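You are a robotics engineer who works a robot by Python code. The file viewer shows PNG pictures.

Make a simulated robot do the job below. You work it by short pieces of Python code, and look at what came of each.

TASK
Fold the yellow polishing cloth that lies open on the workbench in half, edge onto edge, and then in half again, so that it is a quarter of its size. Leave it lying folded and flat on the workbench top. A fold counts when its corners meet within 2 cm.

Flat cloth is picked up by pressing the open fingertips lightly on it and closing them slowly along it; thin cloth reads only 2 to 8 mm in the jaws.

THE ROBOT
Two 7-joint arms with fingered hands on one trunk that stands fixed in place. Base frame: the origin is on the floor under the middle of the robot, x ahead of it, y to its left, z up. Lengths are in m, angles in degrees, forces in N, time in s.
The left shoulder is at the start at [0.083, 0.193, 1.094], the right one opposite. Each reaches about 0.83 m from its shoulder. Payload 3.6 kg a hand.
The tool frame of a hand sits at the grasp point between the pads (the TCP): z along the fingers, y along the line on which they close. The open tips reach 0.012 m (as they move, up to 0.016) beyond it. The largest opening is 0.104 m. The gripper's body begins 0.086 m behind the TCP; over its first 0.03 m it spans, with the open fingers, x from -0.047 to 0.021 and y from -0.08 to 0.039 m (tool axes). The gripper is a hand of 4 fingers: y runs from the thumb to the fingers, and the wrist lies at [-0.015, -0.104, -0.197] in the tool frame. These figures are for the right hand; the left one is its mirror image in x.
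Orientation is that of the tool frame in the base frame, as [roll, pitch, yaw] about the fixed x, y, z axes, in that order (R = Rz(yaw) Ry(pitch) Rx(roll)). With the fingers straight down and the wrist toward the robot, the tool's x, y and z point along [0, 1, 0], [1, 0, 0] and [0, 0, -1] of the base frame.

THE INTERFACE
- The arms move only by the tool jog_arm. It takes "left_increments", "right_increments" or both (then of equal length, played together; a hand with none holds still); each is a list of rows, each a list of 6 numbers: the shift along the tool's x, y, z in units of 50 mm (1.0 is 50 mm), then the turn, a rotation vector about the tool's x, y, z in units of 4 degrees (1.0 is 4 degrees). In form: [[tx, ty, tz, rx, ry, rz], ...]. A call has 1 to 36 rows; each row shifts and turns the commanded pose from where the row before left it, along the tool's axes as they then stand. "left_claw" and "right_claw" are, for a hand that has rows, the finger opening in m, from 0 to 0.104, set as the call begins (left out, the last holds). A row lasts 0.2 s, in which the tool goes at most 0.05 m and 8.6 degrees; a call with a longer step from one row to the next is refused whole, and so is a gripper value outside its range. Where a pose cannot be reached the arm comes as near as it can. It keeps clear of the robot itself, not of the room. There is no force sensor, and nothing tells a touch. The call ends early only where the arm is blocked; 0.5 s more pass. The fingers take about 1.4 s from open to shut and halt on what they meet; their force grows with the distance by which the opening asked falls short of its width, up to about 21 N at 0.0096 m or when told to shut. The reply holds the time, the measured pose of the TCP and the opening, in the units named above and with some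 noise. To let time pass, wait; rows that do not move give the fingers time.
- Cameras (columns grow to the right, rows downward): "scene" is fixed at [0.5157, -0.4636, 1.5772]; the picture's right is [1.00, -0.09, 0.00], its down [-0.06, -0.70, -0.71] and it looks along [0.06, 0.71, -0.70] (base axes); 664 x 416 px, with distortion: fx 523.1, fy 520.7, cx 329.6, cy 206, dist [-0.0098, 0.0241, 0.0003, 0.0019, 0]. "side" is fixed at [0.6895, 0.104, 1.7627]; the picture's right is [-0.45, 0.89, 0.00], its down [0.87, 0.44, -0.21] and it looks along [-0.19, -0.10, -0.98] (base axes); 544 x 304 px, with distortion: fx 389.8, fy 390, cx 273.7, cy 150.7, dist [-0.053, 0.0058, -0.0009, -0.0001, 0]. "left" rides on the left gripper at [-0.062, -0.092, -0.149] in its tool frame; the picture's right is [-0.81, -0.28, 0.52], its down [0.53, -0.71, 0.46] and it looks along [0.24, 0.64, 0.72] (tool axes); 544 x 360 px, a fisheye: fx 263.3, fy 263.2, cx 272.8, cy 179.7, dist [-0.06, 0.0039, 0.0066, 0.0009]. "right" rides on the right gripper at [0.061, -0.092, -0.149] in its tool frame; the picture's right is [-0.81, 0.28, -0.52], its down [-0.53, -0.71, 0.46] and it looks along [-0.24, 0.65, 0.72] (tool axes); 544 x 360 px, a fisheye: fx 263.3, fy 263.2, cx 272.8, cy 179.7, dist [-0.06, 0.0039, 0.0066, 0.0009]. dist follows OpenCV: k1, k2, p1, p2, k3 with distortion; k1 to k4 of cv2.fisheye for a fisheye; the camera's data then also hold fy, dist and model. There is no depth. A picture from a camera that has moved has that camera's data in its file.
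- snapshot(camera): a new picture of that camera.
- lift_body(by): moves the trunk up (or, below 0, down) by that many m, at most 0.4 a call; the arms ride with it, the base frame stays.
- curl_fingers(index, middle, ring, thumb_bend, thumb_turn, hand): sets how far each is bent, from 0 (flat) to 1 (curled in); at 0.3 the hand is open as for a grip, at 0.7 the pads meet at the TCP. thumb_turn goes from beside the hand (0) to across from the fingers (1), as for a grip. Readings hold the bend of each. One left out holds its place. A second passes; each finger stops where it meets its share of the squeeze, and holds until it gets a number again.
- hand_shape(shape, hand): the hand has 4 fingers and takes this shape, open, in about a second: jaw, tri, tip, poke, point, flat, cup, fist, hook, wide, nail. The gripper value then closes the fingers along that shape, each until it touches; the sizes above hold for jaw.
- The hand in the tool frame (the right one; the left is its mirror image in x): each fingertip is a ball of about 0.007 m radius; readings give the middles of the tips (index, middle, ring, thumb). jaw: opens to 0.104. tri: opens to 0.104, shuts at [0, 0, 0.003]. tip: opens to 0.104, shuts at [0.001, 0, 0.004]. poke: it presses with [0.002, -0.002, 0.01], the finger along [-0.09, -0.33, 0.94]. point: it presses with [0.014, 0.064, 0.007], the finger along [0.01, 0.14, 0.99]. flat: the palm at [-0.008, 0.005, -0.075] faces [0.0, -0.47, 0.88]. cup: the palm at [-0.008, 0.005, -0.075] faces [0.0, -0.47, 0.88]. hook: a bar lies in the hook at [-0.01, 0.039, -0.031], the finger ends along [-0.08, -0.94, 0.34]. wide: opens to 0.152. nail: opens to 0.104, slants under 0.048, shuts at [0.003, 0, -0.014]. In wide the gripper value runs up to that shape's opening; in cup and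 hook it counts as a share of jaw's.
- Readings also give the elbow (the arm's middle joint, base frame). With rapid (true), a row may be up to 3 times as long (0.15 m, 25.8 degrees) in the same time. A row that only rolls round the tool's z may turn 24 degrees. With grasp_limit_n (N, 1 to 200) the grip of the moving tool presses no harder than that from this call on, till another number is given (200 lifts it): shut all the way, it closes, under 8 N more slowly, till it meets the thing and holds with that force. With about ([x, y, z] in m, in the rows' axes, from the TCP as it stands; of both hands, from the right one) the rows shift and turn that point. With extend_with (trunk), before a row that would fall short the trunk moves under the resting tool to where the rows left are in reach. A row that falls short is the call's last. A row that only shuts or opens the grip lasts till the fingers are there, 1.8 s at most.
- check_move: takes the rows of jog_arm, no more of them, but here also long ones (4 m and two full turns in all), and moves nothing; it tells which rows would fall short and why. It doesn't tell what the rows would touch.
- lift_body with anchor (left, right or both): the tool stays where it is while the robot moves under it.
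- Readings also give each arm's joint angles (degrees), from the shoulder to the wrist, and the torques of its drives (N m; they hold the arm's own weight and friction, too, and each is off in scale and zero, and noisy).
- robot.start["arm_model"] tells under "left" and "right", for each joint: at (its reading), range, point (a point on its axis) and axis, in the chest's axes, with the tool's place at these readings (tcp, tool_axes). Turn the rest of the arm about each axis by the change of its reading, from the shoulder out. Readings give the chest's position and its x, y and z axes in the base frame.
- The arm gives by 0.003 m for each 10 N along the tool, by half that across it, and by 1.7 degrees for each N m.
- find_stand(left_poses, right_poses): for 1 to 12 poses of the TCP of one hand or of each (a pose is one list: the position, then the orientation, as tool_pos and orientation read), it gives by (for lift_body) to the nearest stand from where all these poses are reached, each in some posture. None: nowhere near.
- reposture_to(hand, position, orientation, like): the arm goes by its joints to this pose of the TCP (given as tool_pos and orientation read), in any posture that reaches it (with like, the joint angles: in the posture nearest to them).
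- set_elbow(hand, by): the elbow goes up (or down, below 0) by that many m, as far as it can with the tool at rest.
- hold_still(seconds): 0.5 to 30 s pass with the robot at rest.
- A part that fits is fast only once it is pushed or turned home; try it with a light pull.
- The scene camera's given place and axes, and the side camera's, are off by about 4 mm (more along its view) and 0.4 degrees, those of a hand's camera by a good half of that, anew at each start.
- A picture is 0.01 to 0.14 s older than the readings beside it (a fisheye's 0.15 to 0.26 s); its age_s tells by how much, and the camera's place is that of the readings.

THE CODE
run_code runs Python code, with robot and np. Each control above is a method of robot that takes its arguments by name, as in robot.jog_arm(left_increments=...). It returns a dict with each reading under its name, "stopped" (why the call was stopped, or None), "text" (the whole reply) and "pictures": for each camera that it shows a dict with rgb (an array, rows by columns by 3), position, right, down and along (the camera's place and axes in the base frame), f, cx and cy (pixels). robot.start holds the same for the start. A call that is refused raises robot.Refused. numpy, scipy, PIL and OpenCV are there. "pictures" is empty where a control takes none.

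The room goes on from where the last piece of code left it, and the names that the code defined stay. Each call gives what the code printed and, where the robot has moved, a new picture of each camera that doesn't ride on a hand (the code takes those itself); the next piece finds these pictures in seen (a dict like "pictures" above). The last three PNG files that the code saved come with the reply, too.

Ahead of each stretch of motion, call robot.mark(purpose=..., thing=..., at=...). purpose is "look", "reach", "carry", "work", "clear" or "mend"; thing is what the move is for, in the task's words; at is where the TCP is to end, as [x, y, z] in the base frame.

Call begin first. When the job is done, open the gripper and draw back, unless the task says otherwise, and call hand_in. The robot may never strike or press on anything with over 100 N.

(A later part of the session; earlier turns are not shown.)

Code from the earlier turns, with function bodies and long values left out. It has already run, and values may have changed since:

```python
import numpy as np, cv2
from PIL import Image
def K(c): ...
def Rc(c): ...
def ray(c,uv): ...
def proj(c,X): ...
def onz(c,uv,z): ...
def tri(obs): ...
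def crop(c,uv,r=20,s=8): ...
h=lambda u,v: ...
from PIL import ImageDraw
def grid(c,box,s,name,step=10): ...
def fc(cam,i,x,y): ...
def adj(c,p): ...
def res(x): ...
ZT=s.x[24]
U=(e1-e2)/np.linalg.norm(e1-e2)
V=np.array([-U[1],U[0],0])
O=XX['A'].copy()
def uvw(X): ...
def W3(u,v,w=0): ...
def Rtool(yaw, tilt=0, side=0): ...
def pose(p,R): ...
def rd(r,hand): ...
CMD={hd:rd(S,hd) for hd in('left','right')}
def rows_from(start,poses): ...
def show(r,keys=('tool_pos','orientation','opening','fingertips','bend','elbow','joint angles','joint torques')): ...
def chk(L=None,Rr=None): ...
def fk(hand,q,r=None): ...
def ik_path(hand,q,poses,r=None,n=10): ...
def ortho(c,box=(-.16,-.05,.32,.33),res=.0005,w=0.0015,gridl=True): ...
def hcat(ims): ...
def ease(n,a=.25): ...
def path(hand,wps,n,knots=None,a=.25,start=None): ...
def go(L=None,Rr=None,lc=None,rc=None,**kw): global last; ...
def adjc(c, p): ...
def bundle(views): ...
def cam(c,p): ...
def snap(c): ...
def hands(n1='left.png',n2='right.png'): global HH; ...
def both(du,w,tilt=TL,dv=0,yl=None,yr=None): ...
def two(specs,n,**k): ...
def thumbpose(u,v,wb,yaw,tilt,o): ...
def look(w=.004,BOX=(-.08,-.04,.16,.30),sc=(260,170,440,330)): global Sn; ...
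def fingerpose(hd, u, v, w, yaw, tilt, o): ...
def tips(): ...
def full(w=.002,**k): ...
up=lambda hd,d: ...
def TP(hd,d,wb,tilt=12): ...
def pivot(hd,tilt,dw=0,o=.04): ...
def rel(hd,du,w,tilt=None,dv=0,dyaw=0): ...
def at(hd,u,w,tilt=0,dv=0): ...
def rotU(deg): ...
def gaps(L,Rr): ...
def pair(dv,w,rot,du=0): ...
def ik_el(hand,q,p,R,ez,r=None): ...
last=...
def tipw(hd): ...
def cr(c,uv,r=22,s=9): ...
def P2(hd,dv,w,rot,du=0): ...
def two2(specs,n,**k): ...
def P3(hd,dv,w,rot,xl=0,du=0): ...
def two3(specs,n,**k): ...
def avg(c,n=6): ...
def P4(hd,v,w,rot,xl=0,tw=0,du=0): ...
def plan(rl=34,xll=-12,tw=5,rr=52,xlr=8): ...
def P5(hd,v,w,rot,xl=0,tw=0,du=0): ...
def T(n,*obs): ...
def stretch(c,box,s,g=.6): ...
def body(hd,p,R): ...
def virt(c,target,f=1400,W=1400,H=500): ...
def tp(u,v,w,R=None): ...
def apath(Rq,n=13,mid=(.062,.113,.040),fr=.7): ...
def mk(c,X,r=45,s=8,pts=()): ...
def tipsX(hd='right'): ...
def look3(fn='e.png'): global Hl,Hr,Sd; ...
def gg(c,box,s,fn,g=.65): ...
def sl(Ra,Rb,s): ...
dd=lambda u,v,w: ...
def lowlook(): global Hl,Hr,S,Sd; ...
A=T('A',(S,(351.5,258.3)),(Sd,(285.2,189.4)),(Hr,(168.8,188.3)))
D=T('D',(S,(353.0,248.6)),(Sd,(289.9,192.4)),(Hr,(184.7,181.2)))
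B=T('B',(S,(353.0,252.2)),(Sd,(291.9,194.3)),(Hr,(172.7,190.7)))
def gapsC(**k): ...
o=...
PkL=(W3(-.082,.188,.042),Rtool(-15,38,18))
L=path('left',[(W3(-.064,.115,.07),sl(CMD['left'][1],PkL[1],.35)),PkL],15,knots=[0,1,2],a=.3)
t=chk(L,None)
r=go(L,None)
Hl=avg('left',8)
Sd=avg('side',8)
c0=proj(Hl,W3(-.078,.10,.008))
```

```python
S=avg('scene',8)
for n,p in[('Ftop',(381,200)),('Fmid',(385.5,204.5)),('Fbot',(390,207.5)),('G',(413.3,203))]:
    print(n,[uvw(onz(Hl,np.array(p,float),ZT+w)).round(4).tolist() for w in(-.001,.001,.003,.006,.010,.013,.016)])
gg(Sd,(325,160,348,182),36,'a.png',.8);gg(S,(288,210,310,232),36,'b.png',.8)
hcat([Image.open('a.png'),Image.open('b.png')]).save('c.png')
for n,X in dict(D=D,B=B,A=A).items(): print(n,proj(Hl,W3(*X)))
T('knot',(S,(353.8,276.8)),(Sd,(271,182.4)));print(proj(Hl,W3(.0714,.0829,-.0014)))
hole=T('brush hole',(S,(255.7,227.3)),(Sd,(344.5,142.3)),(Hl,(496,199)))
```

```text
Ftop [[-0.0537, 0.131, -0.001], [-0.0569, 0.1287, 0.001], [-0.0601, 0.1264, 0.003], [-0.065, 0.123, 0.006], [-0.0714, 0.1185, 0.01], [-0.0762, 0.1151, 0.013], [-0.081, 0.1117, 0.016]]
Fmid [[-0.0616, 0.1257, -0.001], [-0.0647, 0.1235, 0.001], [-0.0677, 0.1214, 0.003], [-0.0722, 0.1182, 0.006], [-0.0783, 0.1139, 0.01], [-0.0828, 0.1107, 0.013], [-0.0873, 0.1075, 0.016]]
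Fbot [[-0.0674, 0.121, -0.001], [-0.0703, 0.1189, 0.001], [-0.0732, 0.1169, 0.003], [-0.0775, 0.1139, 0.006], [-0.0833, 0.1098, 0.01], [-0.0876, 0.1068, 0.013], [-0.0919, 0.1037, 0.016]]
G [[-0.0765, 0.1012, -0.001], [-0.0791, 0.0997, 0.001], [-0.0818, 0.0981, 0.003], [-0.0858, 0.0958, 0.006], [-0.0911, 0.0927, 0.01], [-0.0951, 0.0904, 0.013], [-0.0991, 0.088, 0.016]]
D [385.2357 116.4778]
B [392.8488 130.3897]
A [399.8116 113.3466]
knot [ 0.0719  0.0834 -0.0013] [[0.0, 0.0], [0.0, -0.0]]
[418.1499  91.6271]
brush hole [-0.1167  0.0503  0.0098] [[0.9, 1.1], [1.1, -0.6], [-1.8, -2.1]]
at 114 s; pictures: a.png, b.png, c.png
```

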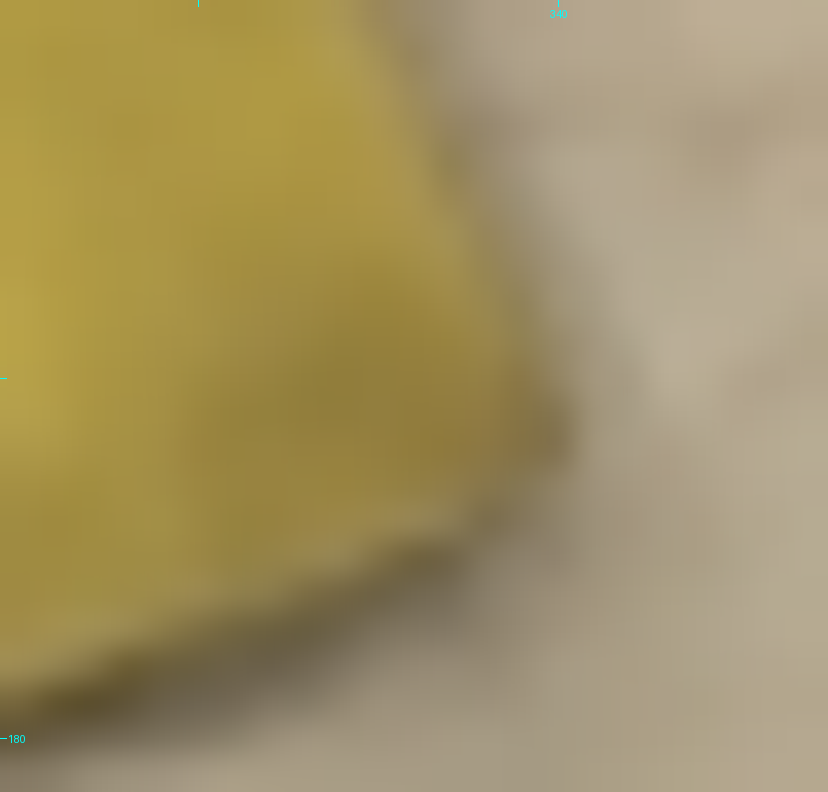

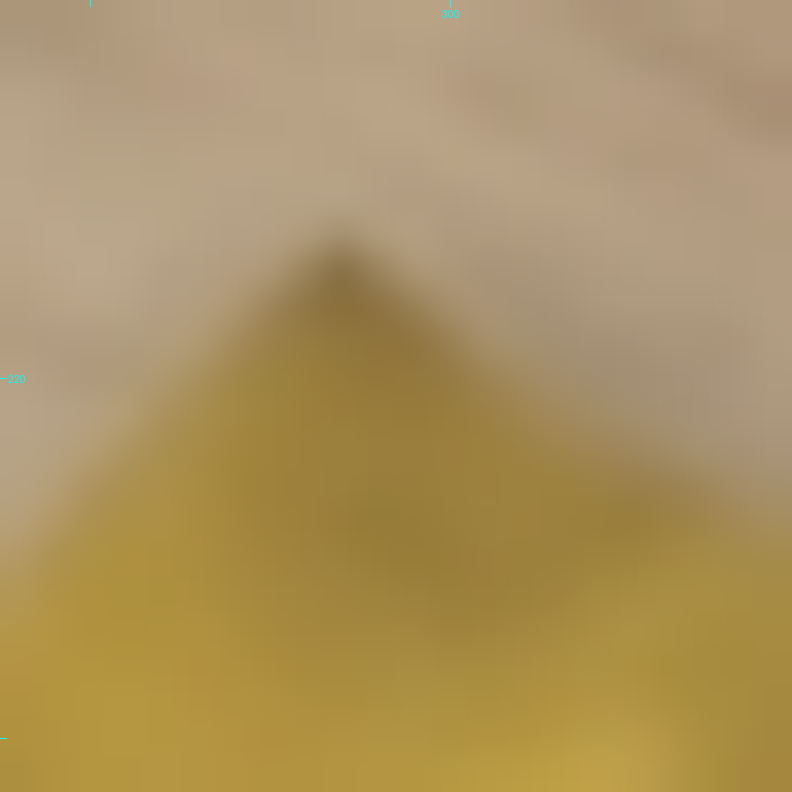

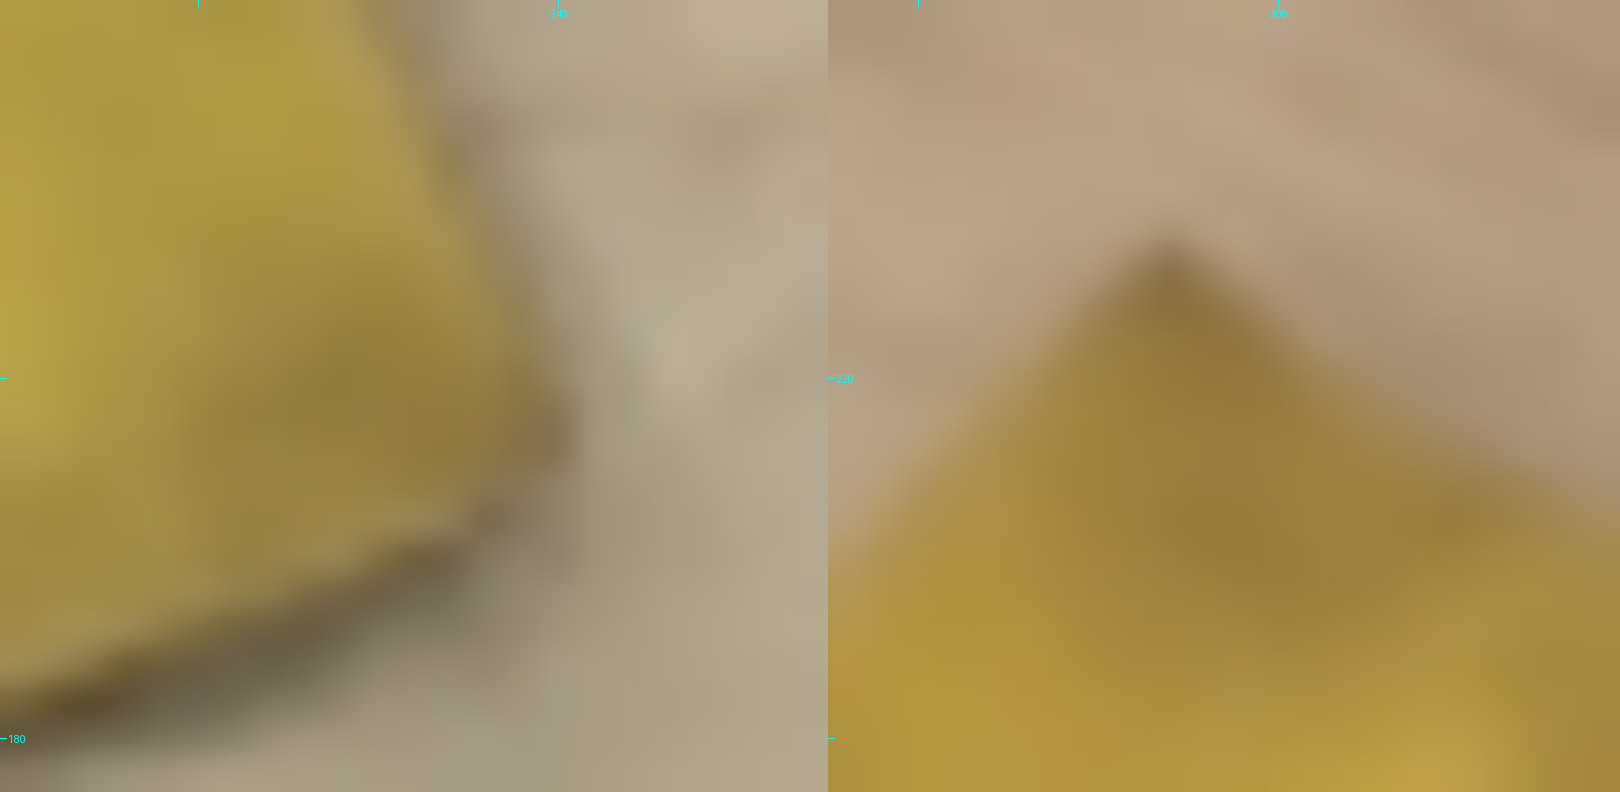

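```python
IXL=np.array([0,.032,.004]);Rn=Rtool(25,-10,-5)
def ip(u,v,w,R=None):
    R=Rn if R is None else R
    return W3(u,v,w)-R@IXL,R
R0=CMD['left'][1]
L1=path('left',[(W3(-.078,.085,.066),sl(R0,Rn,.62)),ip(-.057,.008,.036,sl(R0,Rn,.97)),ip(-.056,.002,.008)],17,knots=[0,7.5,13.5,17],a=.2)
L2=path('left',[ip(-.043,.030,.008)],6,a=.35,start=L1[-1])
L3=path('left',[ip(-.044,.029,.022),ip(-.058,.012,.075)],6,knots=[0,2.2,6],a=.3,start=L2[-1])
L=L1+L2+L3
print(chk(L,None),max(np.linalg.norm(x[3:])*4 for x in rows_from(CMD['left'],L)))
o=ik_path('left',last['left_joint angles'],L,last,n=2)
for x in o[2::4]: print(' ',x[0].round(),'elbow',uvw(x[1]).round(3),'wrist',uvw(x[2]).round(3),round(x[3],4))
for p,R in L: print(uvw(p+R@IXL).round(3),uvw(p+R@[0,-.032,.003]).round(3))
```

```text
every row is in reach
left fingertips at the last pose, as now bent (base frame): [[0.441, 0.09, 0.981], [0.42, 0.095, 1.035], [0.411, 0.109, 1.042], [0.4, 0.072, 0.99]] 7.38873724178744
  [ 142.   71. -123.  136.   11.  -56.   80.] elbow [-0.506  0.11   0.241] wrist [-0.233  0.048  0.167] 0.0
  [ 149.   56. -114.  138.   48.  -78.   94.] elbow [-0.435  0.121  0.289] wrist [-0.181 -0.006  0.235] 0.0
  [ 147.   41. -106.  136.   73.  -87.  117.] elbow [-0.353  0.115  0.314] wrist [-0.136 -0.067  0.258] 0.0
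  [ 143.   37. -107.  135.   74.  -86.  125.] elbow [-0.326  0.115  0.302] wrist [-0.122 -0.08   0.235] 0.0
  [ 142.   37. -108.  134.   72.  -85.  124.] elbow [-0.327  0.116  0.297] wrist [-0.119 -0.073  0.228] 0.0
  [ 142.   38. -108.  130.   72.  -84.  119.] elbow [-0.333  0.119  0.294] wrist [-0.109 -0.052  0.228] 0.0
  [ 147.   39. -104.  131.   79.  -86.  118.] elbow [-0.343  0.113  0.315] wrist [-0.116 -0.06   0.268] 0.0
[-0.056  0.196  0.059] [-0.106  0.179  0.023]
[-0.056  0.191  0.062] [-0.106  0.17   0.027]
[-0.056  0.182  0.065] [-0.105  0.155  0.034]
[-0.057  0.169  0.068] [-0.104  0.136  0.041]
[-0.057  0.155  0.07 ] [-0.102  0.116  0.047]
[-0.058  0.139  0.07 ] [-0.1    0.095  0.052]
[-0.058  0.122  0.069] [-0.098  0.074  0.056]
[-0.059  0.104  0.067] [-0.096  0.053  0.058]
[-0.059  0.08   0.062] [-0.092  0.026  0.059]
[-0.058  0.053  0.055] [-0.088 -0.003  0.057]
[-0.058  0.029  0.047] [-0.085 -0.029  0.054]
[-0.057  0.012  0.04 ] [-0.082 -0.047  0.049]
[-0.057  0.006  0.032] [-0.08  -0.052  0.043]
[-0.056  0.004  0.023] [-0.079 -0.055  0.035]
[-0.056  0.002  0.015] [-0.079 -0.056  0.027]
[-0.056  0.002  0.01 ] [-0.078 -0.057  0.022]
[-0.056  0.002  0.008] [-0.078 -0.057  0.02 ]
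[-0.055  0.004  0.008] [-0.077 -0.055  0.02 ]
[-0.053  0.009  0.008] [-0.075 -0.05   0.02 ]
[-0.049  0.016  0.008] [-0.072 -0.043  0.02 ]
[-0.046  0.023  0.008] [-0.069 -0.036  0.02 ]
[-0.044  0.028  0.008] [-0.066 -0.031  0.02 ]
[-0.043  0.03   0.008] [-0.065 -0.029  0.02 ]
[-0.043  0.03   0.01 ] [-0.065 -0.029  0.022]
[-0.044  0.029  0.017] [-0.066 -0.029  0.029]
[-0.045  0.028  0.03 ] [-0.068 -0.031  0.042]
[-0.05   0.022  0.048] [-0.072 -0.037  0.06 ]
[-0.056  0.015  0.067] [-0.078 -0.044  0.08 ]
[-0.058  0.012  0.075] [-0.08  -0.047  0.087]
at 114 s; pictures: scene, side
```

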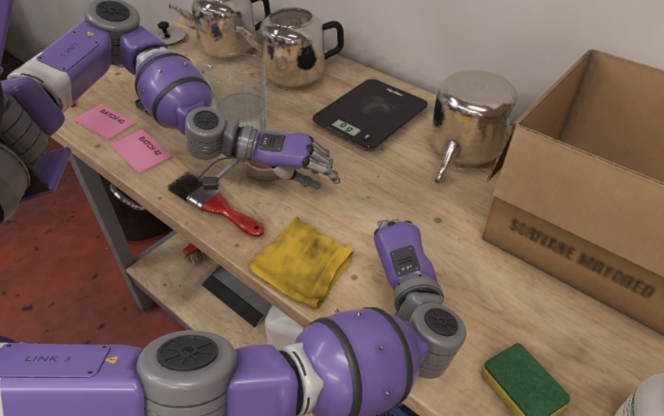

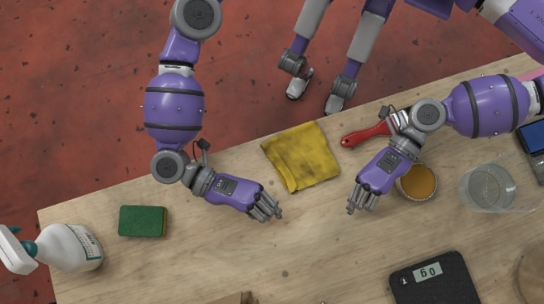

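```python
L3=path('left',[ip(-.044,.029,.024),ip(-.080,.020,.125)],8,knots=[0,2.3,8],a=.3,start=L2[-1])
t=chk(L1+L2+L3,None);assert t.startswith('every'),t
robot.mark(purpose='reach',thing='yellow polishing cloth',at=L1[-1][0].tolist())
r=go(L1,None,lc=.05);tips();print(r['left_joint torques'])
ixw=uvw(tipsX('left')[0])
if r['stopped'] is None and abs(ixw[0]+.056)<.006 and abs(ixw[1]-.002)<.006 and ixw[2]<.0135:
    robot.mark(purpose='carry',thing='yellow polishing cloth (away from the bench edge)',at=L2[-1][0].tolist())
    r=go(L2,None);tips();print(r['left_joint torques'])
    robot.mark(purpose='clear',thing='yellow polishing cloth',at=L3[-1][0].tolist())
    r=go(L3,None);tips()
Hr=avg('right',8);Hl=avg('left',4);S=avg('scene',8);Sd=avg('side',10)
virt(Hr,W3(.06,.06,.008),f=1200).save('b.png')
hcat([ortho(c,(-.10,-.04,.11,.17),res=.0003,w=.005) for c in(Sd,S)]).save('c.png')
```

```text
left tips [[-0.0551, 0.0036, 0.0102], [-0.0781, -0.0159, 0.0649], [-0.0936, -0.0122, 0.0723], [-0.0776, -0.0557, 0.0217]]
right tips [[0.0812, 0.1572, 0.0512], [0.1236, 0.1222, 0.0705], [0.1394, 0.1282, 0.0786], [0.1122, 0.143, 0.0217]]
[14.64, -0.64, 4.65, -0.89, -0.34, -0.02, 0.31]
left tips [[-0.0415, 0.0312, 0.0105], [-0.0642, 0.0119, 0.0653], [-0.0796, 0.0156, 0.0728], [-0.0639, -0.028, 0.0222]]
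right tips [[0.0813, 0.1572, 0.0511], [0.1237, 0.1223, 0.0704], [0.1395, 0.1283, 0.0785], [0.1123, 0.1431, 0.0216]]
[15.8, -0.94, 5.1, -1.13, -0.28, 0.0, 0.28]
left tips [[-0.08, 0.0218, 0.1282], [-0.1029, 0.0024, 0.1829], [-0.1183, 0.0061, 0.1903], [-0.1025, -0.0374, 0.1398]]
right tips [[0.081, 0.1571, 0.0511], [0.1235, 0.1222, 0.0704], [0.1392, 0.1282, 0.0785], [0.112, 0.143, 0.0216]]
at 121 s; pictures: scene, side, b.png, c.png
```

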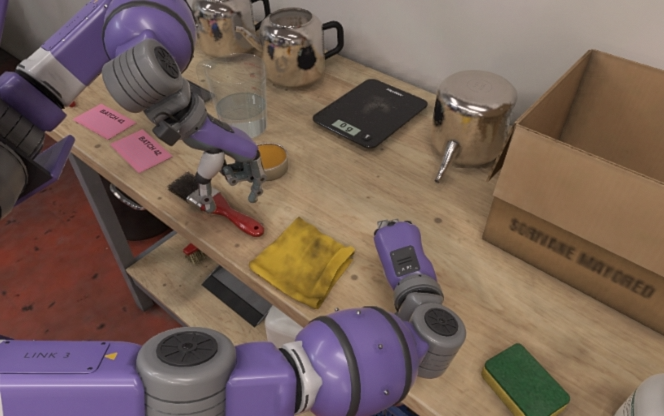

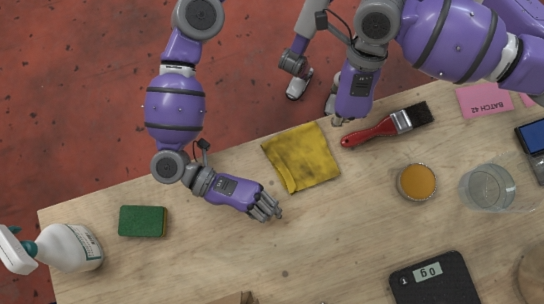

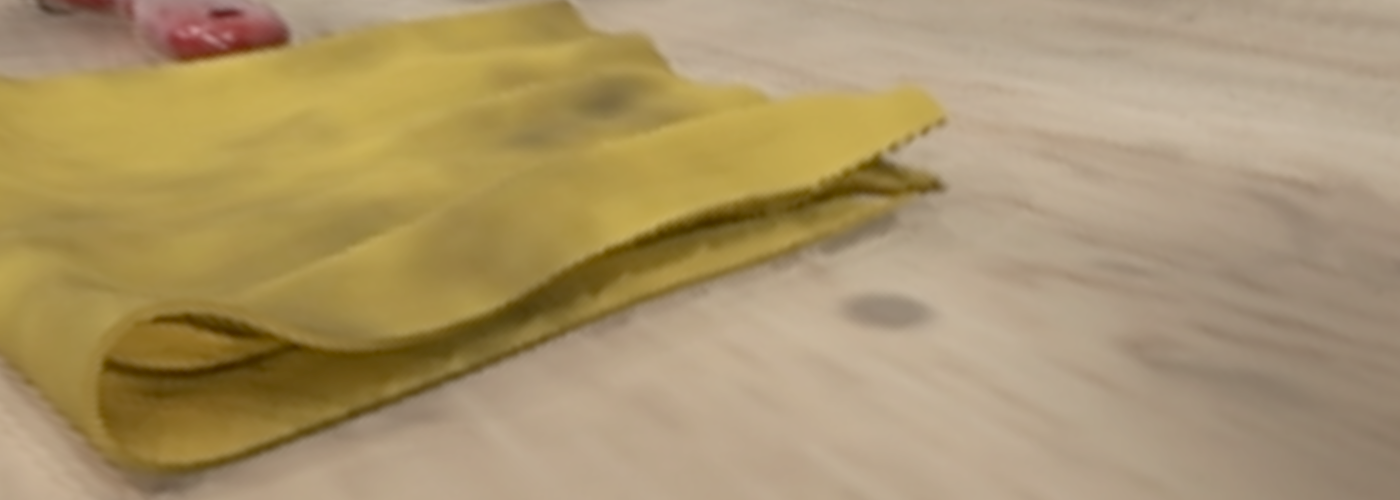

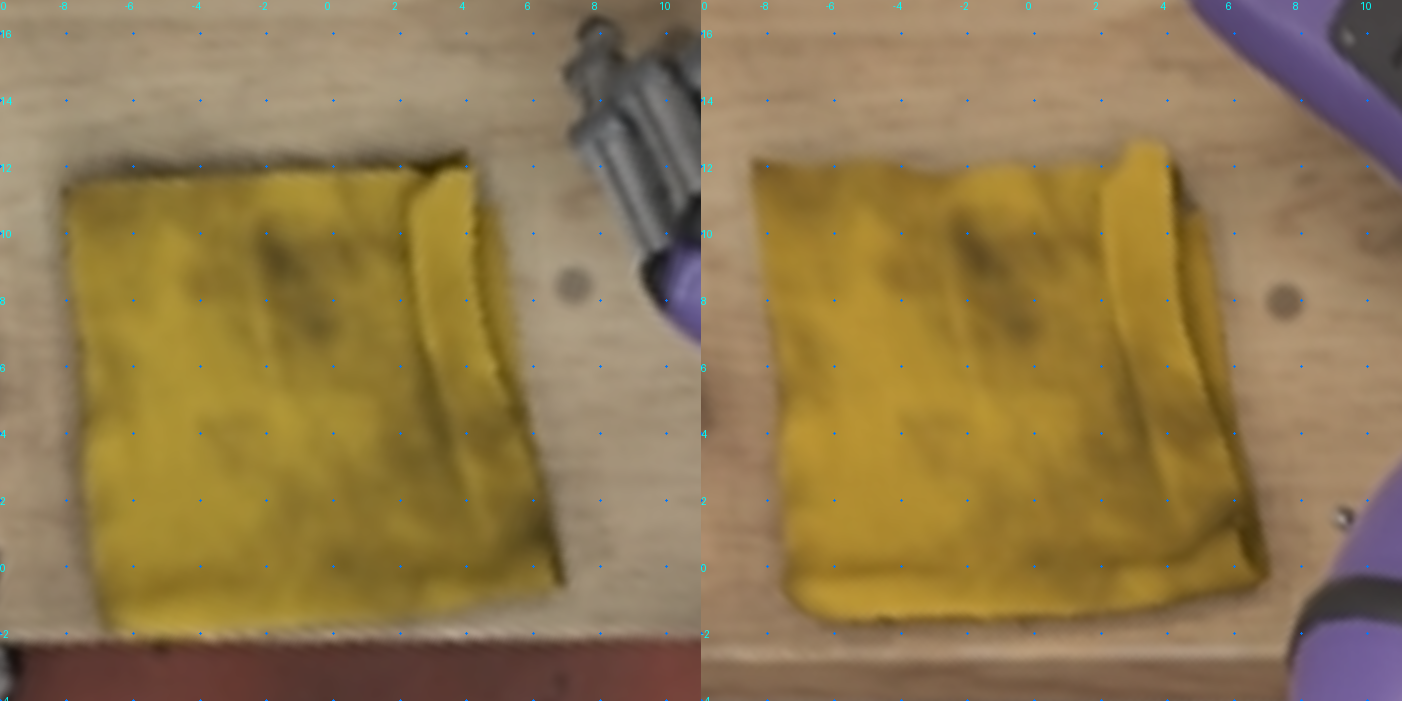

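```python
S=avg('scene',16);Sd=avg('side',16);Hr=avg('right',10)
gg(S,(337,238,364,268),30,'a.png',.8);gg(Sd,(277,180,300,202),40,'b.png',.8)
hcat([Image.open('a.png'),Image.open('b.png')]).save('c.png')
gg(Hr,(150,170,195,202),24,'d.png')
```

```text
at 121 s; pictures: b.png, c.png, d.png
```

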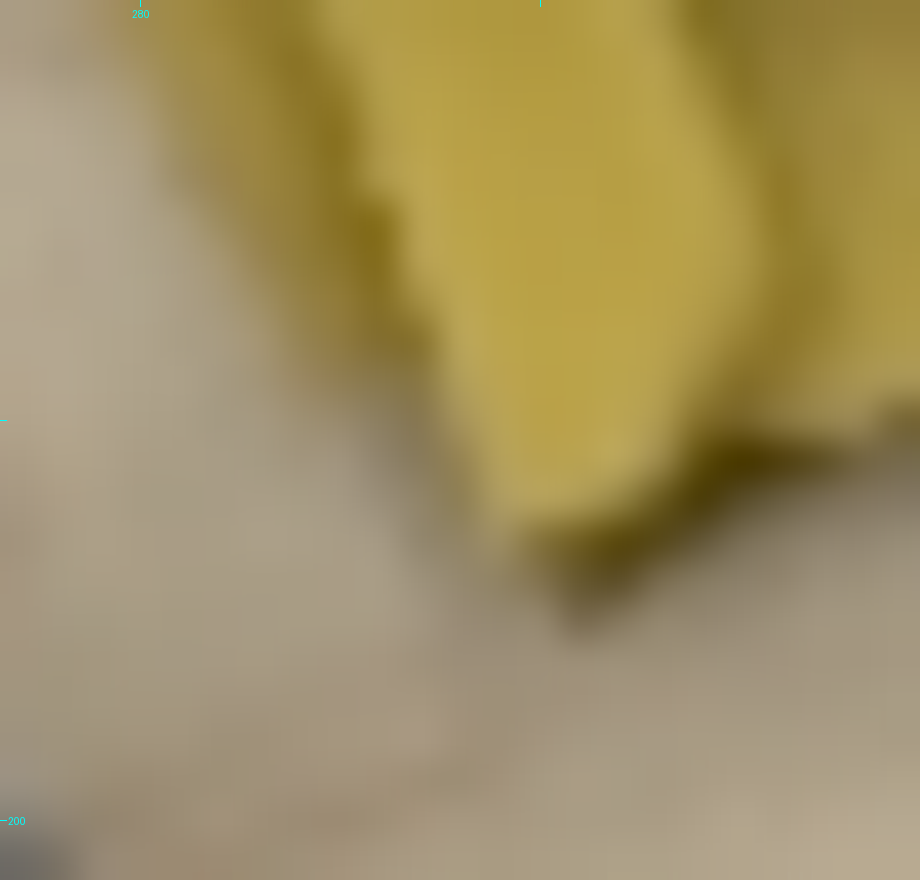

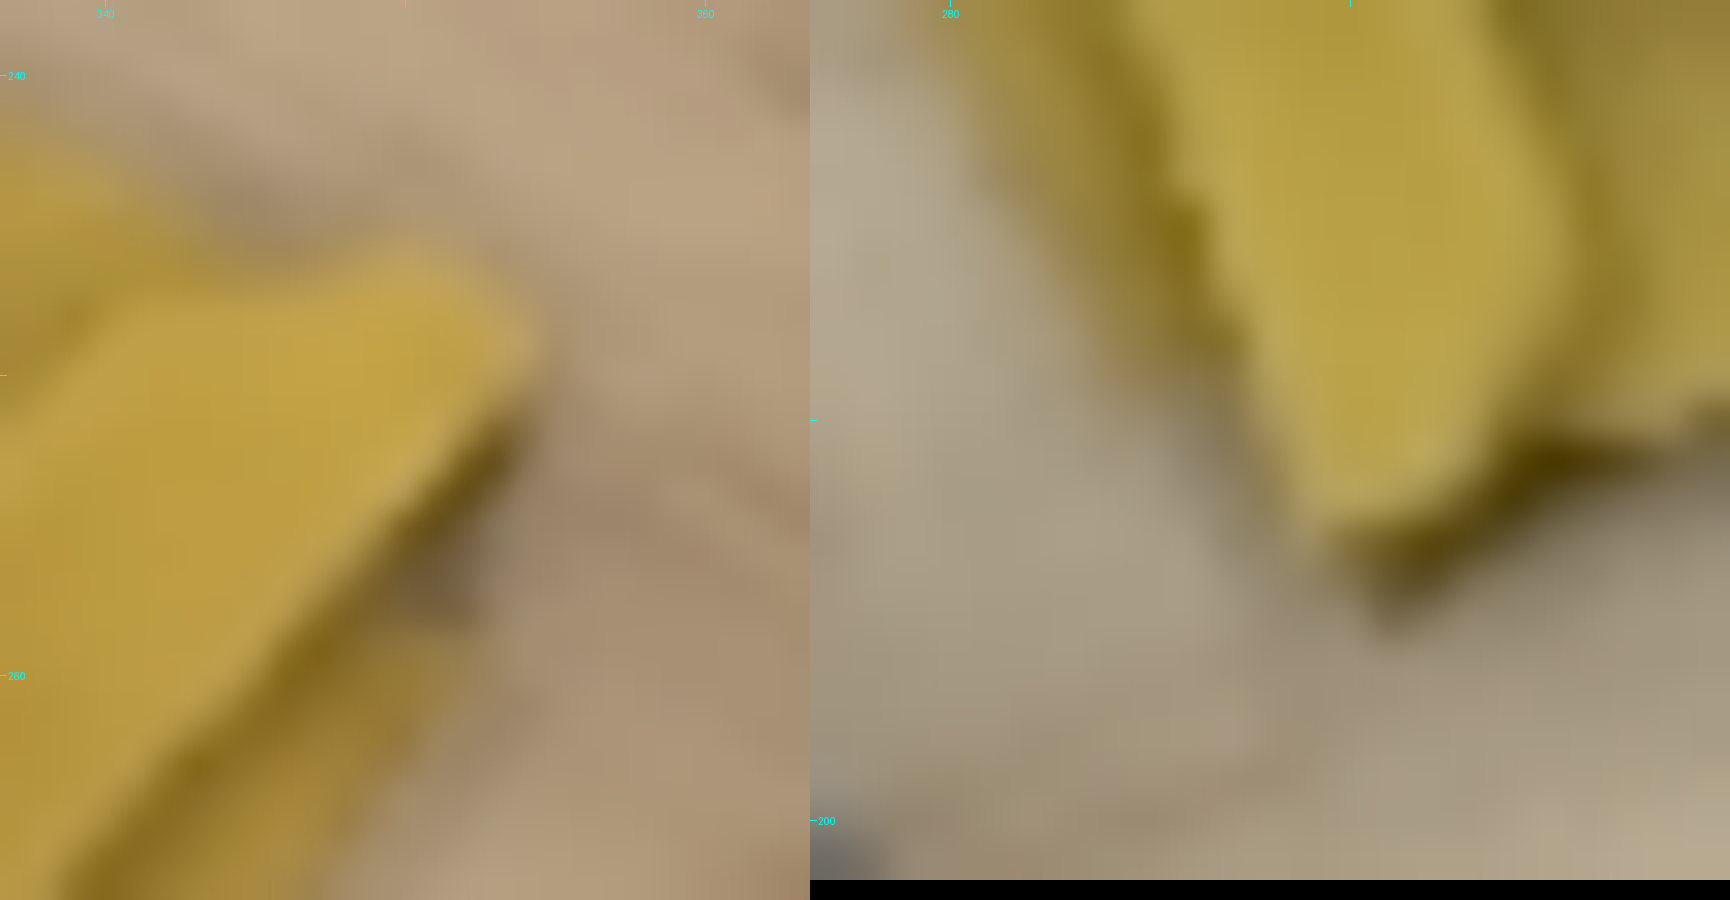

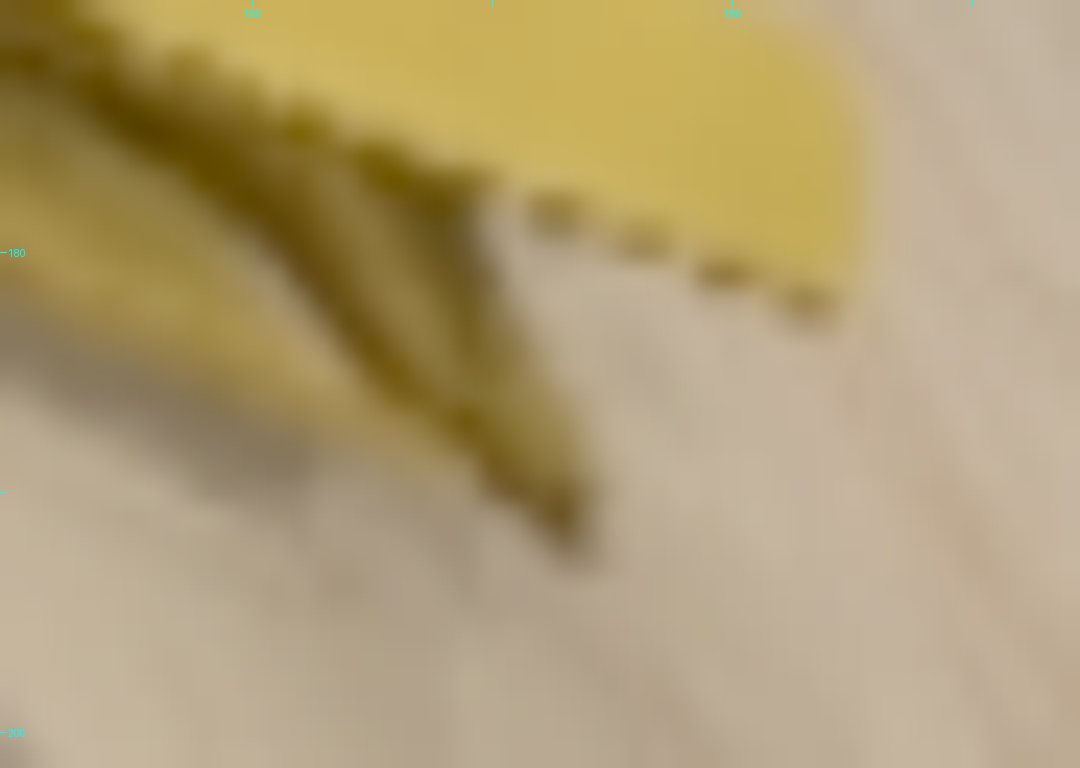

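```python
A=T('A',(S,(352.8,259.2)),(Sd,(284.4,189.8)),(Hr,(169.3,189.8)))
D=T('D',(S,(354.7,248.9)),(Sd,(289.2,193.5)),(Hr,(185,182.7)))
B=T('B',(S,(354.2,252.4)),(Sd,(291.0,195.3)),(Hr,(173.5,192.6)))
C=T('C',(S,(353.8,251.8)),(Sd,(291.0,195.0)),(Hr,(174.3,190.0)))
gapsC(A=A,B=B,C=C,D=D)
Image.fromarray(Hl['rgb']).resize((1088,720),Image.LANCZOS).save('a.png')
```

```text
A [0.049  0.1083 0.0032] [[-0.4, -0.4], [-0.0, -0.3], [0.6, 1.8]]
D [0.0422 0.1205 0.0125] [[-0.8, -0.0], [0.0, -0.2], [1.3, 1.8]]
B [ 0.0388  0.124  -0.0014] [[-0.7, -0.4], [-0.1, -0.3], [1.0, 2.2]]
C [0.0385 0.1233 0.0006] [[-0.7, -0.4], [0.0, -0.5], [1.3, 2.6]]
A B [ 1.02 -1.58  0.45] xy 1.88  3d 1.93
A C [ 1.05 -1.5   0.26] xy 1.83  3d 1.85
A D [ 0.68 -1.22 -0.93] xy 1.40  3d 1.68
B C [ 0.03  0.07 -0.19] xy 0.08  3d 0.21
B D [-0.34  0.35 -1.39] xy 0.49  3d 1.47
C D [-0.37  0.28 -1.19] xy 0.47  3d 1.28
at 121 s; pictures: a.png
```

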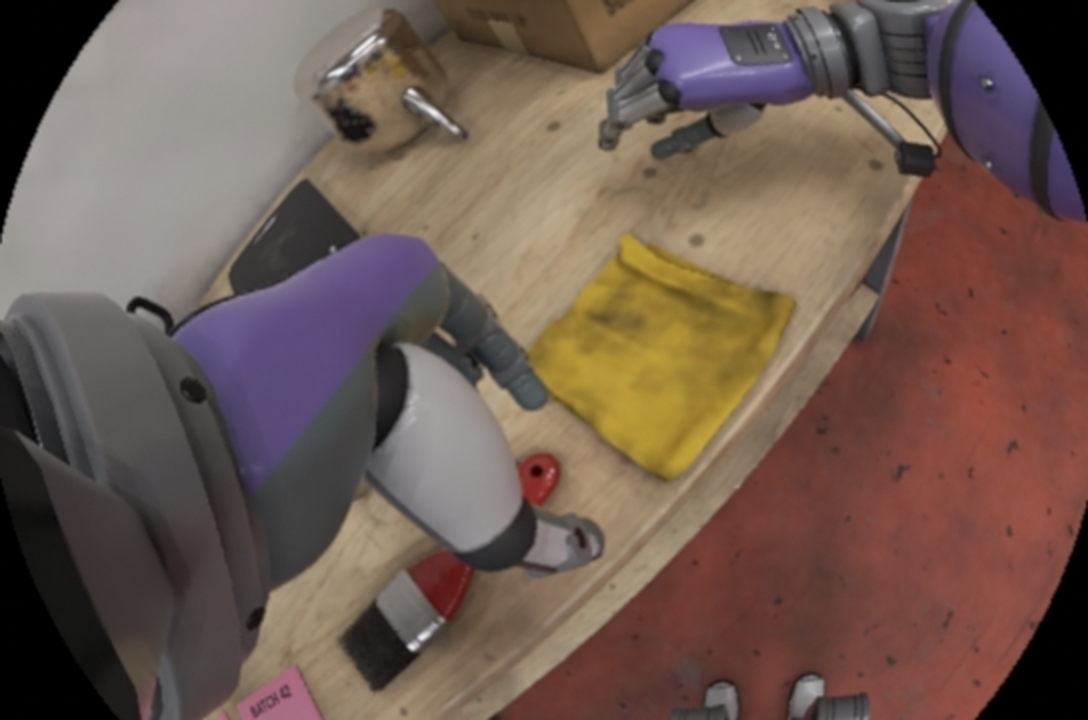

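```python
def unmix(c,cl,tb):
    im=(c['rgb']/255.)**2.2
    def col(X):
        q=proj(c,X).round().astype(int);v=im[q[1]-1:q[1]+2,q[0]-1:q[0]+2].reshape(-1,3).mean(0);return v
    M=np.c_[col(cl),col(tb)]
    x=np.linalg.lstsq(M,im.reshape(-1,3).T,rcond=None)[0].T.reshape(*im.shape[:2],2)
    return x.astype(np.float32)
def orthoF(c,img,box,res,w):
    u0,v0,u1,v1=box;us=np.arange(u0,u1,res);vs=np.arange(v1,v0,-res);uu,vv=np.meshgrid(us,vs)
    X=O+uu[...,None]*U+vv[...,None]*V+np.array([0,0,w]);px=proj(c,X.reshape(-1,3)).reshape(*uu.shape,2).astype(np.float32)
    return cv2.remap(img,px[...,0],px[...,1],cv2.INTER_CUBIC),us,vs
import matplotlib;matplotlib.use('Agg');import matplotlib.pyplot as plt
fig,ax=plt.subplots(2,3,figsize=(18,12))
for j,(c,nm) in enumerate([(Sd,'side'),(S,'scene')]):
    x=unmix(c,W3(.034,.10,.012),W3(.06,.125,-.002))
    o,us,vs=orthoF(c,x,(.02,.09,.065,.135),.0002,.001)
    fr=o[...,0]/(o.sum(-1)+1e-6)
    for k,(im,lv) in enumerate([(o[...,0],None),(o[...,1],None),(fr,[.25,.5])]):
        a=ax[j,k];a.imshow(im,extent=(us[0]*100,us[-1]*100,vs[-1]*100,vs[0]*100),vmin=0,vmax=.6 if k==0 else 1);a.set_title(nm+str(k));a.grid(alpha=.3)
        a.contour(us*100,vs*100,im,levels=lv or [.1,.2,.3,.4],colors='w',linewidths=.6)
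plt.tight_layout();plt.savefig('a.png',dpi=90)
```

```text
Traceback (most recent call last):
  File "code99", line 12, in <module>
    import matplotlib;matplotlib.use('Agg');import matplotlib.pyplot as plt
    ^^^^^^^^^^^^^^^^^
ModuleNotFoundError: No module named 'matplotlib'
at 121 s; pictures: none, as the robot has not moved
```

```python
def panel(im,us,vs,vmax,levels):
    g=np.clip(im/vmax,0,1)**.7;g=(g*255).astype(np.uint8);rgb=np.dstack([g]*3).copy()
    for lv,colr in zip(levels,[(255,0,0),(0,255,0),(0,120,255),(255,0,255)]):
        cs,_=cv2.findContours((im>lv).astype(np.uint8),cv2.RETR_LIST,cv2.CHAIN_APPROX_NONE);cv2.drawContours(rgb,cs,-1,colr,1)
    I=Image.fromarray(rgb);d=ImageDraw.Draw(I);res=us[1]-us[0]
    for u in np.arange(.025,.065,.005):
        d.text(((u-us[0])/res-8,0),'%.1f'%(u*100),fill=(255,255,0))
        for v in np.arange(.095,.135,.005):
            x,y=(u-us[0])/res,(vs[0]-v)/res;d.ellipse((x-1,y-1,x+1,y+1),fill=(255,255,0))
    for v in np.arange(.095,.135,.005): d.text((0,(vs[0]-v)/res-5),'%.1f'%(v*100),fill=(255,255,0))
    return I
for c,fn in[(Sd,'a.png'),(S,'b.png')]:
    x=unmix(c,W3(.034,.10,.012),W3(.06,.125,-.002))
    o,us,vs=orthoF(c,x,(.02,.09,.065,.135),.00008,.001)
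    hcat([panel(o[...,0],us,vs,.6,[.04,.1,.2]),panel(o[...,1],us,vs,1,[.15,.3,.5]),panel(o[...,0]/(o.sum(-1)+1e-6),us,vs,1,[.15,.35,.6])]).save(fn)
```

```text
at 121 s; pictures: a.png, b.png
```

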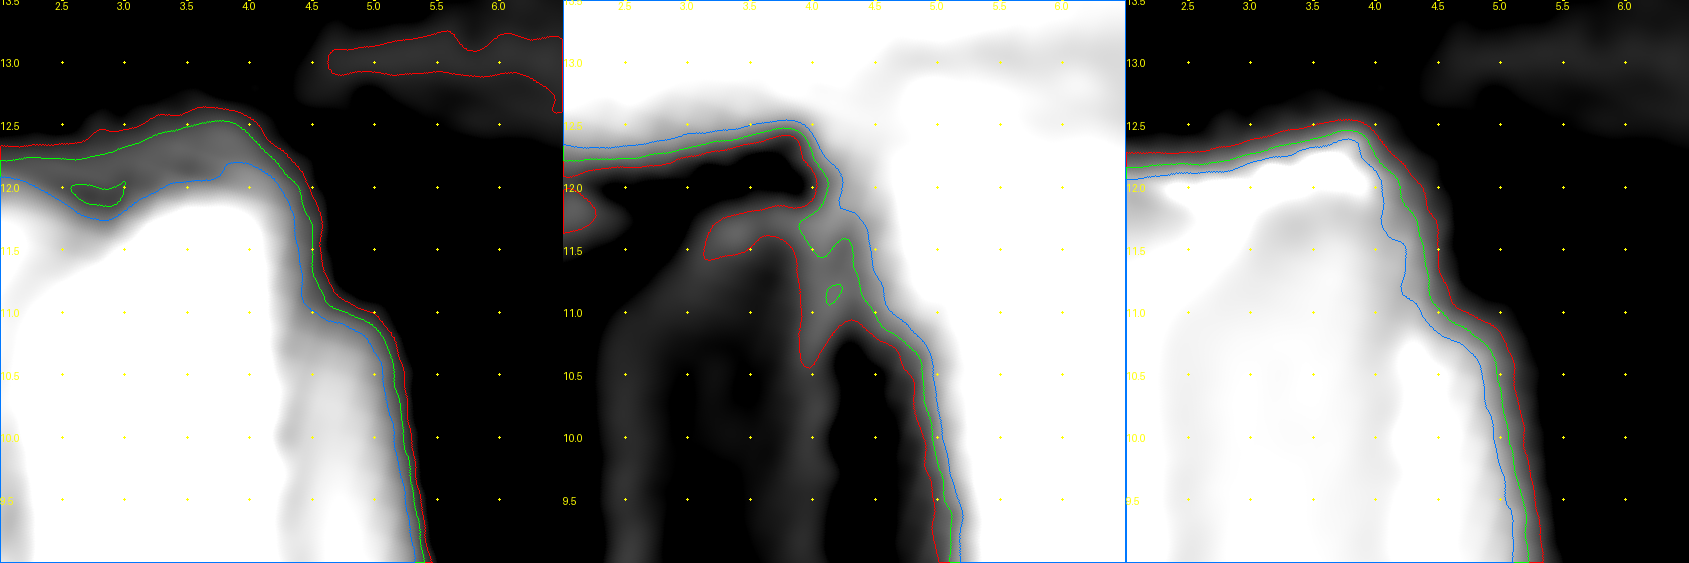

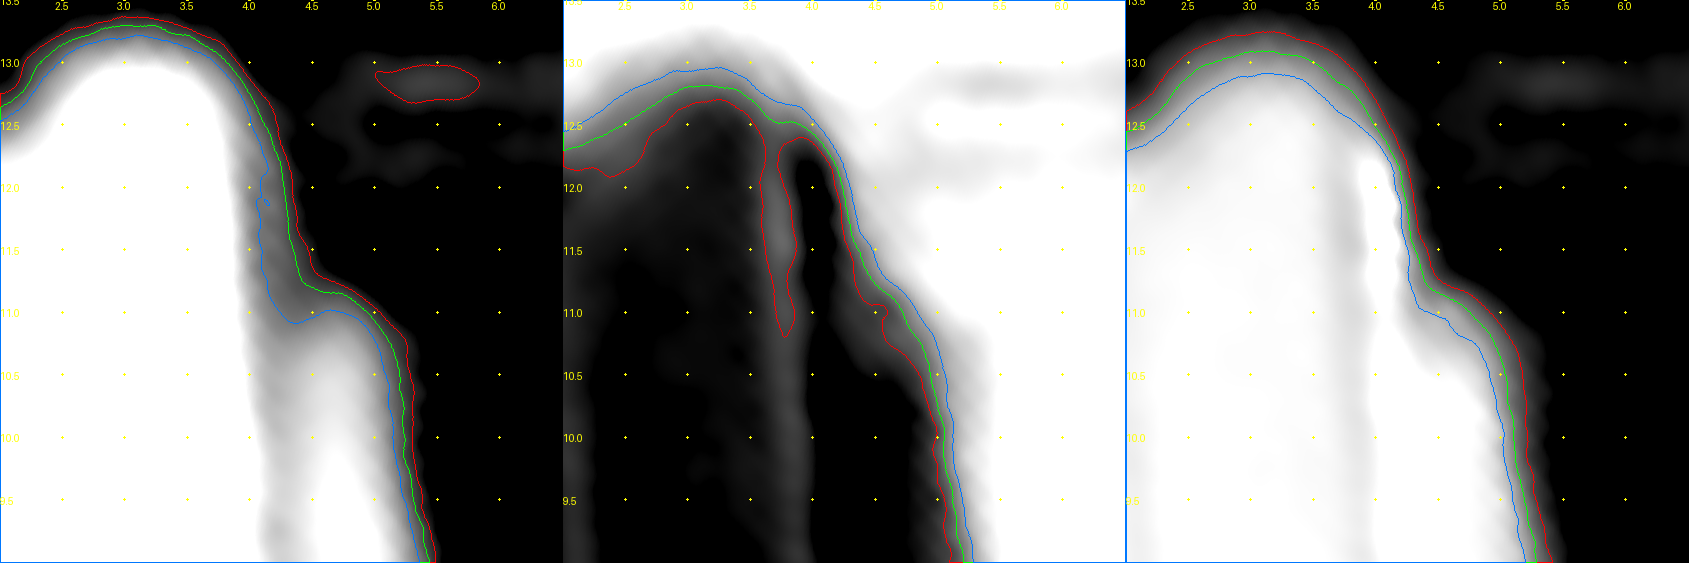

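```python
TH6=np.array([0,-.038,.003])
def tp6(u,v,w,R): return W3(u,v,w)-R@TH6,R
Rd=Rtool(22,-10,-16)
def mkpaths(Rp,n=12):
    R0=CMD['right'][1]
    Rr=path('right',[tp6(.108,.122,.026,sl(R0,Rp,.15)),tp6(.075,.096,.027,sl(R0,Rp,.72)),tp6(.0555,.0855,.014,Rp)],n,knots=[0,2.6,7.5,12],a=.15)
    L=path('left',[ip(-.01,.028,.075,sl(CMD['left'][1],Rd,.6)),ip(.042,.030,.028,Rd)],n,knots=[0,1,2],a=.3)
    return L,Rr
for Rp in[Rtool(70,25,28),Rtool(70,22,20),Rtool(75,25,22)]:
    L,Rr=mkpaths(Rp)
    dnL=[ip(.042,.03,.005,Rd),ip(.032,.014,.005,Rd)];dnR=[tp6(.0518,.085,.0025,Rp)]*2
    print(chk(L+dnL,Rr+dnR).split('\n')[0],max(np.linalg.norm(x[3:])*4 for x in rows_from(CMD['right'],Rr)),gaps(L+dnL,Rr+dnR).min(0))
    o=ik_path('right',last['right_joint angles'],Rr+dnR,last,n=2);print(o[-1][0].round(),uvw(o[-1][1]).round(3),round(o[-1][3],4))
    print(body('right',*dnR[0]),uvw(dnR[0][0]+Rp@[0,.037,.004]).round(3))
print(body('left',*dnL[0]),uvw(dnL[0][0]+Rd@[0,-.032,.003]).round(3))
print([uvw(p+R@TH6).round(3).tolist() for p,R in Rr])
```

```text
every row is in reach 8.417544903348784 [0.1101 0.1908 0.1854 0.2704]
[ 133.   12. -134.   62. -152.  -42.  -76.] [ 0.131 -0.263  0.257] 0.0
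{'cam': [0.1, -0.017, 0.133], 'wrist': [0.19, -0.009, 0.131], 'thumb': [0.049, 0.099, 0.008], 'knuckle': [0.076, 0.073, 0.04], 'index': [0.037, 0.138, 0.025]} [0.036 0.153 0.03 ]
every row is in reach 7.707262498728311 [0.0947 0.1697 0.1681 0.2481]
[ 137.   11. -136.   67. -153.  -36.  -80.] [ 0.126 -0.263  0.279] 0.0
{'cam': [0.083, -0.019, 0.137], 'wrist': [0.172, -0.009, 0.148], 'thumb': [0.047, 0.099, 0.008], 'knuckle': [0.07, 0.073, 0.043], 'index': [0.032, 0.138, 0.024]} [0.031 0.152 0.028]
every row is in reach 7.430955425026944 [0.1073 0.1862 0.1828 0.2644]
[ 134.   11. -134.   62. -154.  -43.  -80.] [ 0.128 -0.26   0.262] 0.0
{'cam': [0.097, -0.02, 0.132], 'wrist': [0.186, -0.004, 0.139], 'thumb': [0.047, 0.099, 0.009], 'knuckle': [0.073, 0.073, 0.041], 'index': [0.03, 0.136, 0.026]} [0.027 0.15  0.031]
{'cam': [0.015, -0.062, 0.187], 'wrist': [-0.066, -0.032, 0.214], 'thumb': [0.019, -0.018, 0.015], 'knuckle': [0.005, -0.023, 0.062], 'index': [0.04, 0.02, 0.007]} [ 0.015 -0.027  0.017]
[[0.121, 0.135, 0.013], [0.115, 0.129, 0.021], [0.109, 0.122, 0.026], [0.101, 0.116, 0.026], [0.093, 0.109, 0.026], [0.084, 0.102, 0.027], [0.077, 0.097, 0.027], [0.071, 0.093, 0.026], [0.065, 0.09, 0.024], [0.06, 0.088, 0.02], [0.057, 0.086, 0.016], [0.055, 0.085, 0.014]]
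at 121 s; pictures: scene, side
```

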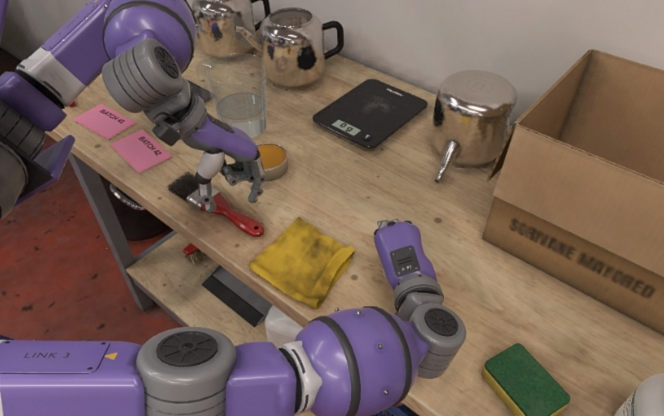

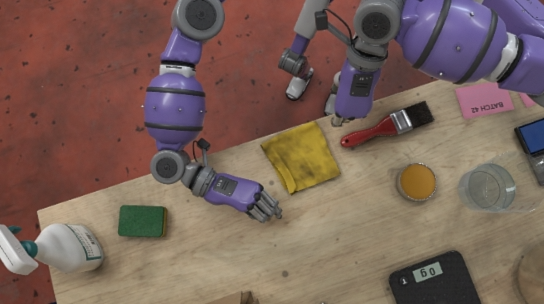

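```python
Rp=Rtool(70,25,28);Rd=Rtool(22,-13,-16)
L,Rr=mkpaths(Rp,13)
t=chk(L,Rr);assert t.startswith('every'),t
robot.mark(purpose='mend',thing='corners of the yellow polishing cloth',at=Rr[-1][0].tolist())
r=go(L,Rr,rc=.06)
show(r,keys=('opening','fingertips','joint torques'));tips()
def look4():
    global Hr,Hl,Sd
    Hr=avg('right',4);Hl=avg('left',4);Sd=avg('side',8);ix,th=tipsX();il,_=tipsX('left')
    pts=[(th,'red'),(il,'red'),(W3(*A),'blue'),(W3(*D),'blue'),(W3(*B),'cyan')]
    mk(Hr,W3(.045,.06,.005),110,4,pts).save('a.png');mk(Hl,W3(.04,.05,.005),80,6,pts).save('b.png');ortho(Sd,(-.10,-.04,.10,.15),res=.0002,w=.005).save('c.png')
look4()
```

```text
t 123.9 stopped None chest [0.0619, 0.0, 1.1281]
  left opening 0.0481
  left fingertips [[-0.0003, 0.032, 0.0037], [0.0097, -0.0034, -0.0467], [0.0247, -0.0067, -0.0551], [-0.0001, -0.0324, 0.0034]]
  left joint torques [17.19, 0.86, 5.81, -0.74, -0.32, 0.26, 0.29]
  left uvw [0.0288 0.0043 0.041 ] err [ 0.0016 -0.0003  0.0023] [0.0768 0.3426 0.1178]
  right opening 0.0587
  right fingertips [[0.0, 0.037, 0.004], [-0.0081, -0.0036, -0.0473], [-0.0249, -0.0068, -0.0549], [0.0001, -0.0379, 0.003]]
  right joint torques [18.72, -0.48, 5.46, -3.14, 0.61, -0.15, 0.0]
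  right uvw [0.0496 0.12   0.0324] err [0.0006 0.0004 0.0018] [ 0.4308 -0.3682  0.0192]
left tips [[0.0435, 0.031, 0.0305], [0.0114, 0.0196, 0.0828], [-0.0046, 0.0249, 0.0874], [0.0154, -0.0252, 0.045]]
right tips [[0.0397, 0.1542, 0.0434], [0.0835, 0.1099, 0.065], [0.1019, 0.1118, 0.062], [0.0556, 0.0864, 0.0156]]
at 124 s; pictures: scene, side, a.png, b.png, c.png
```

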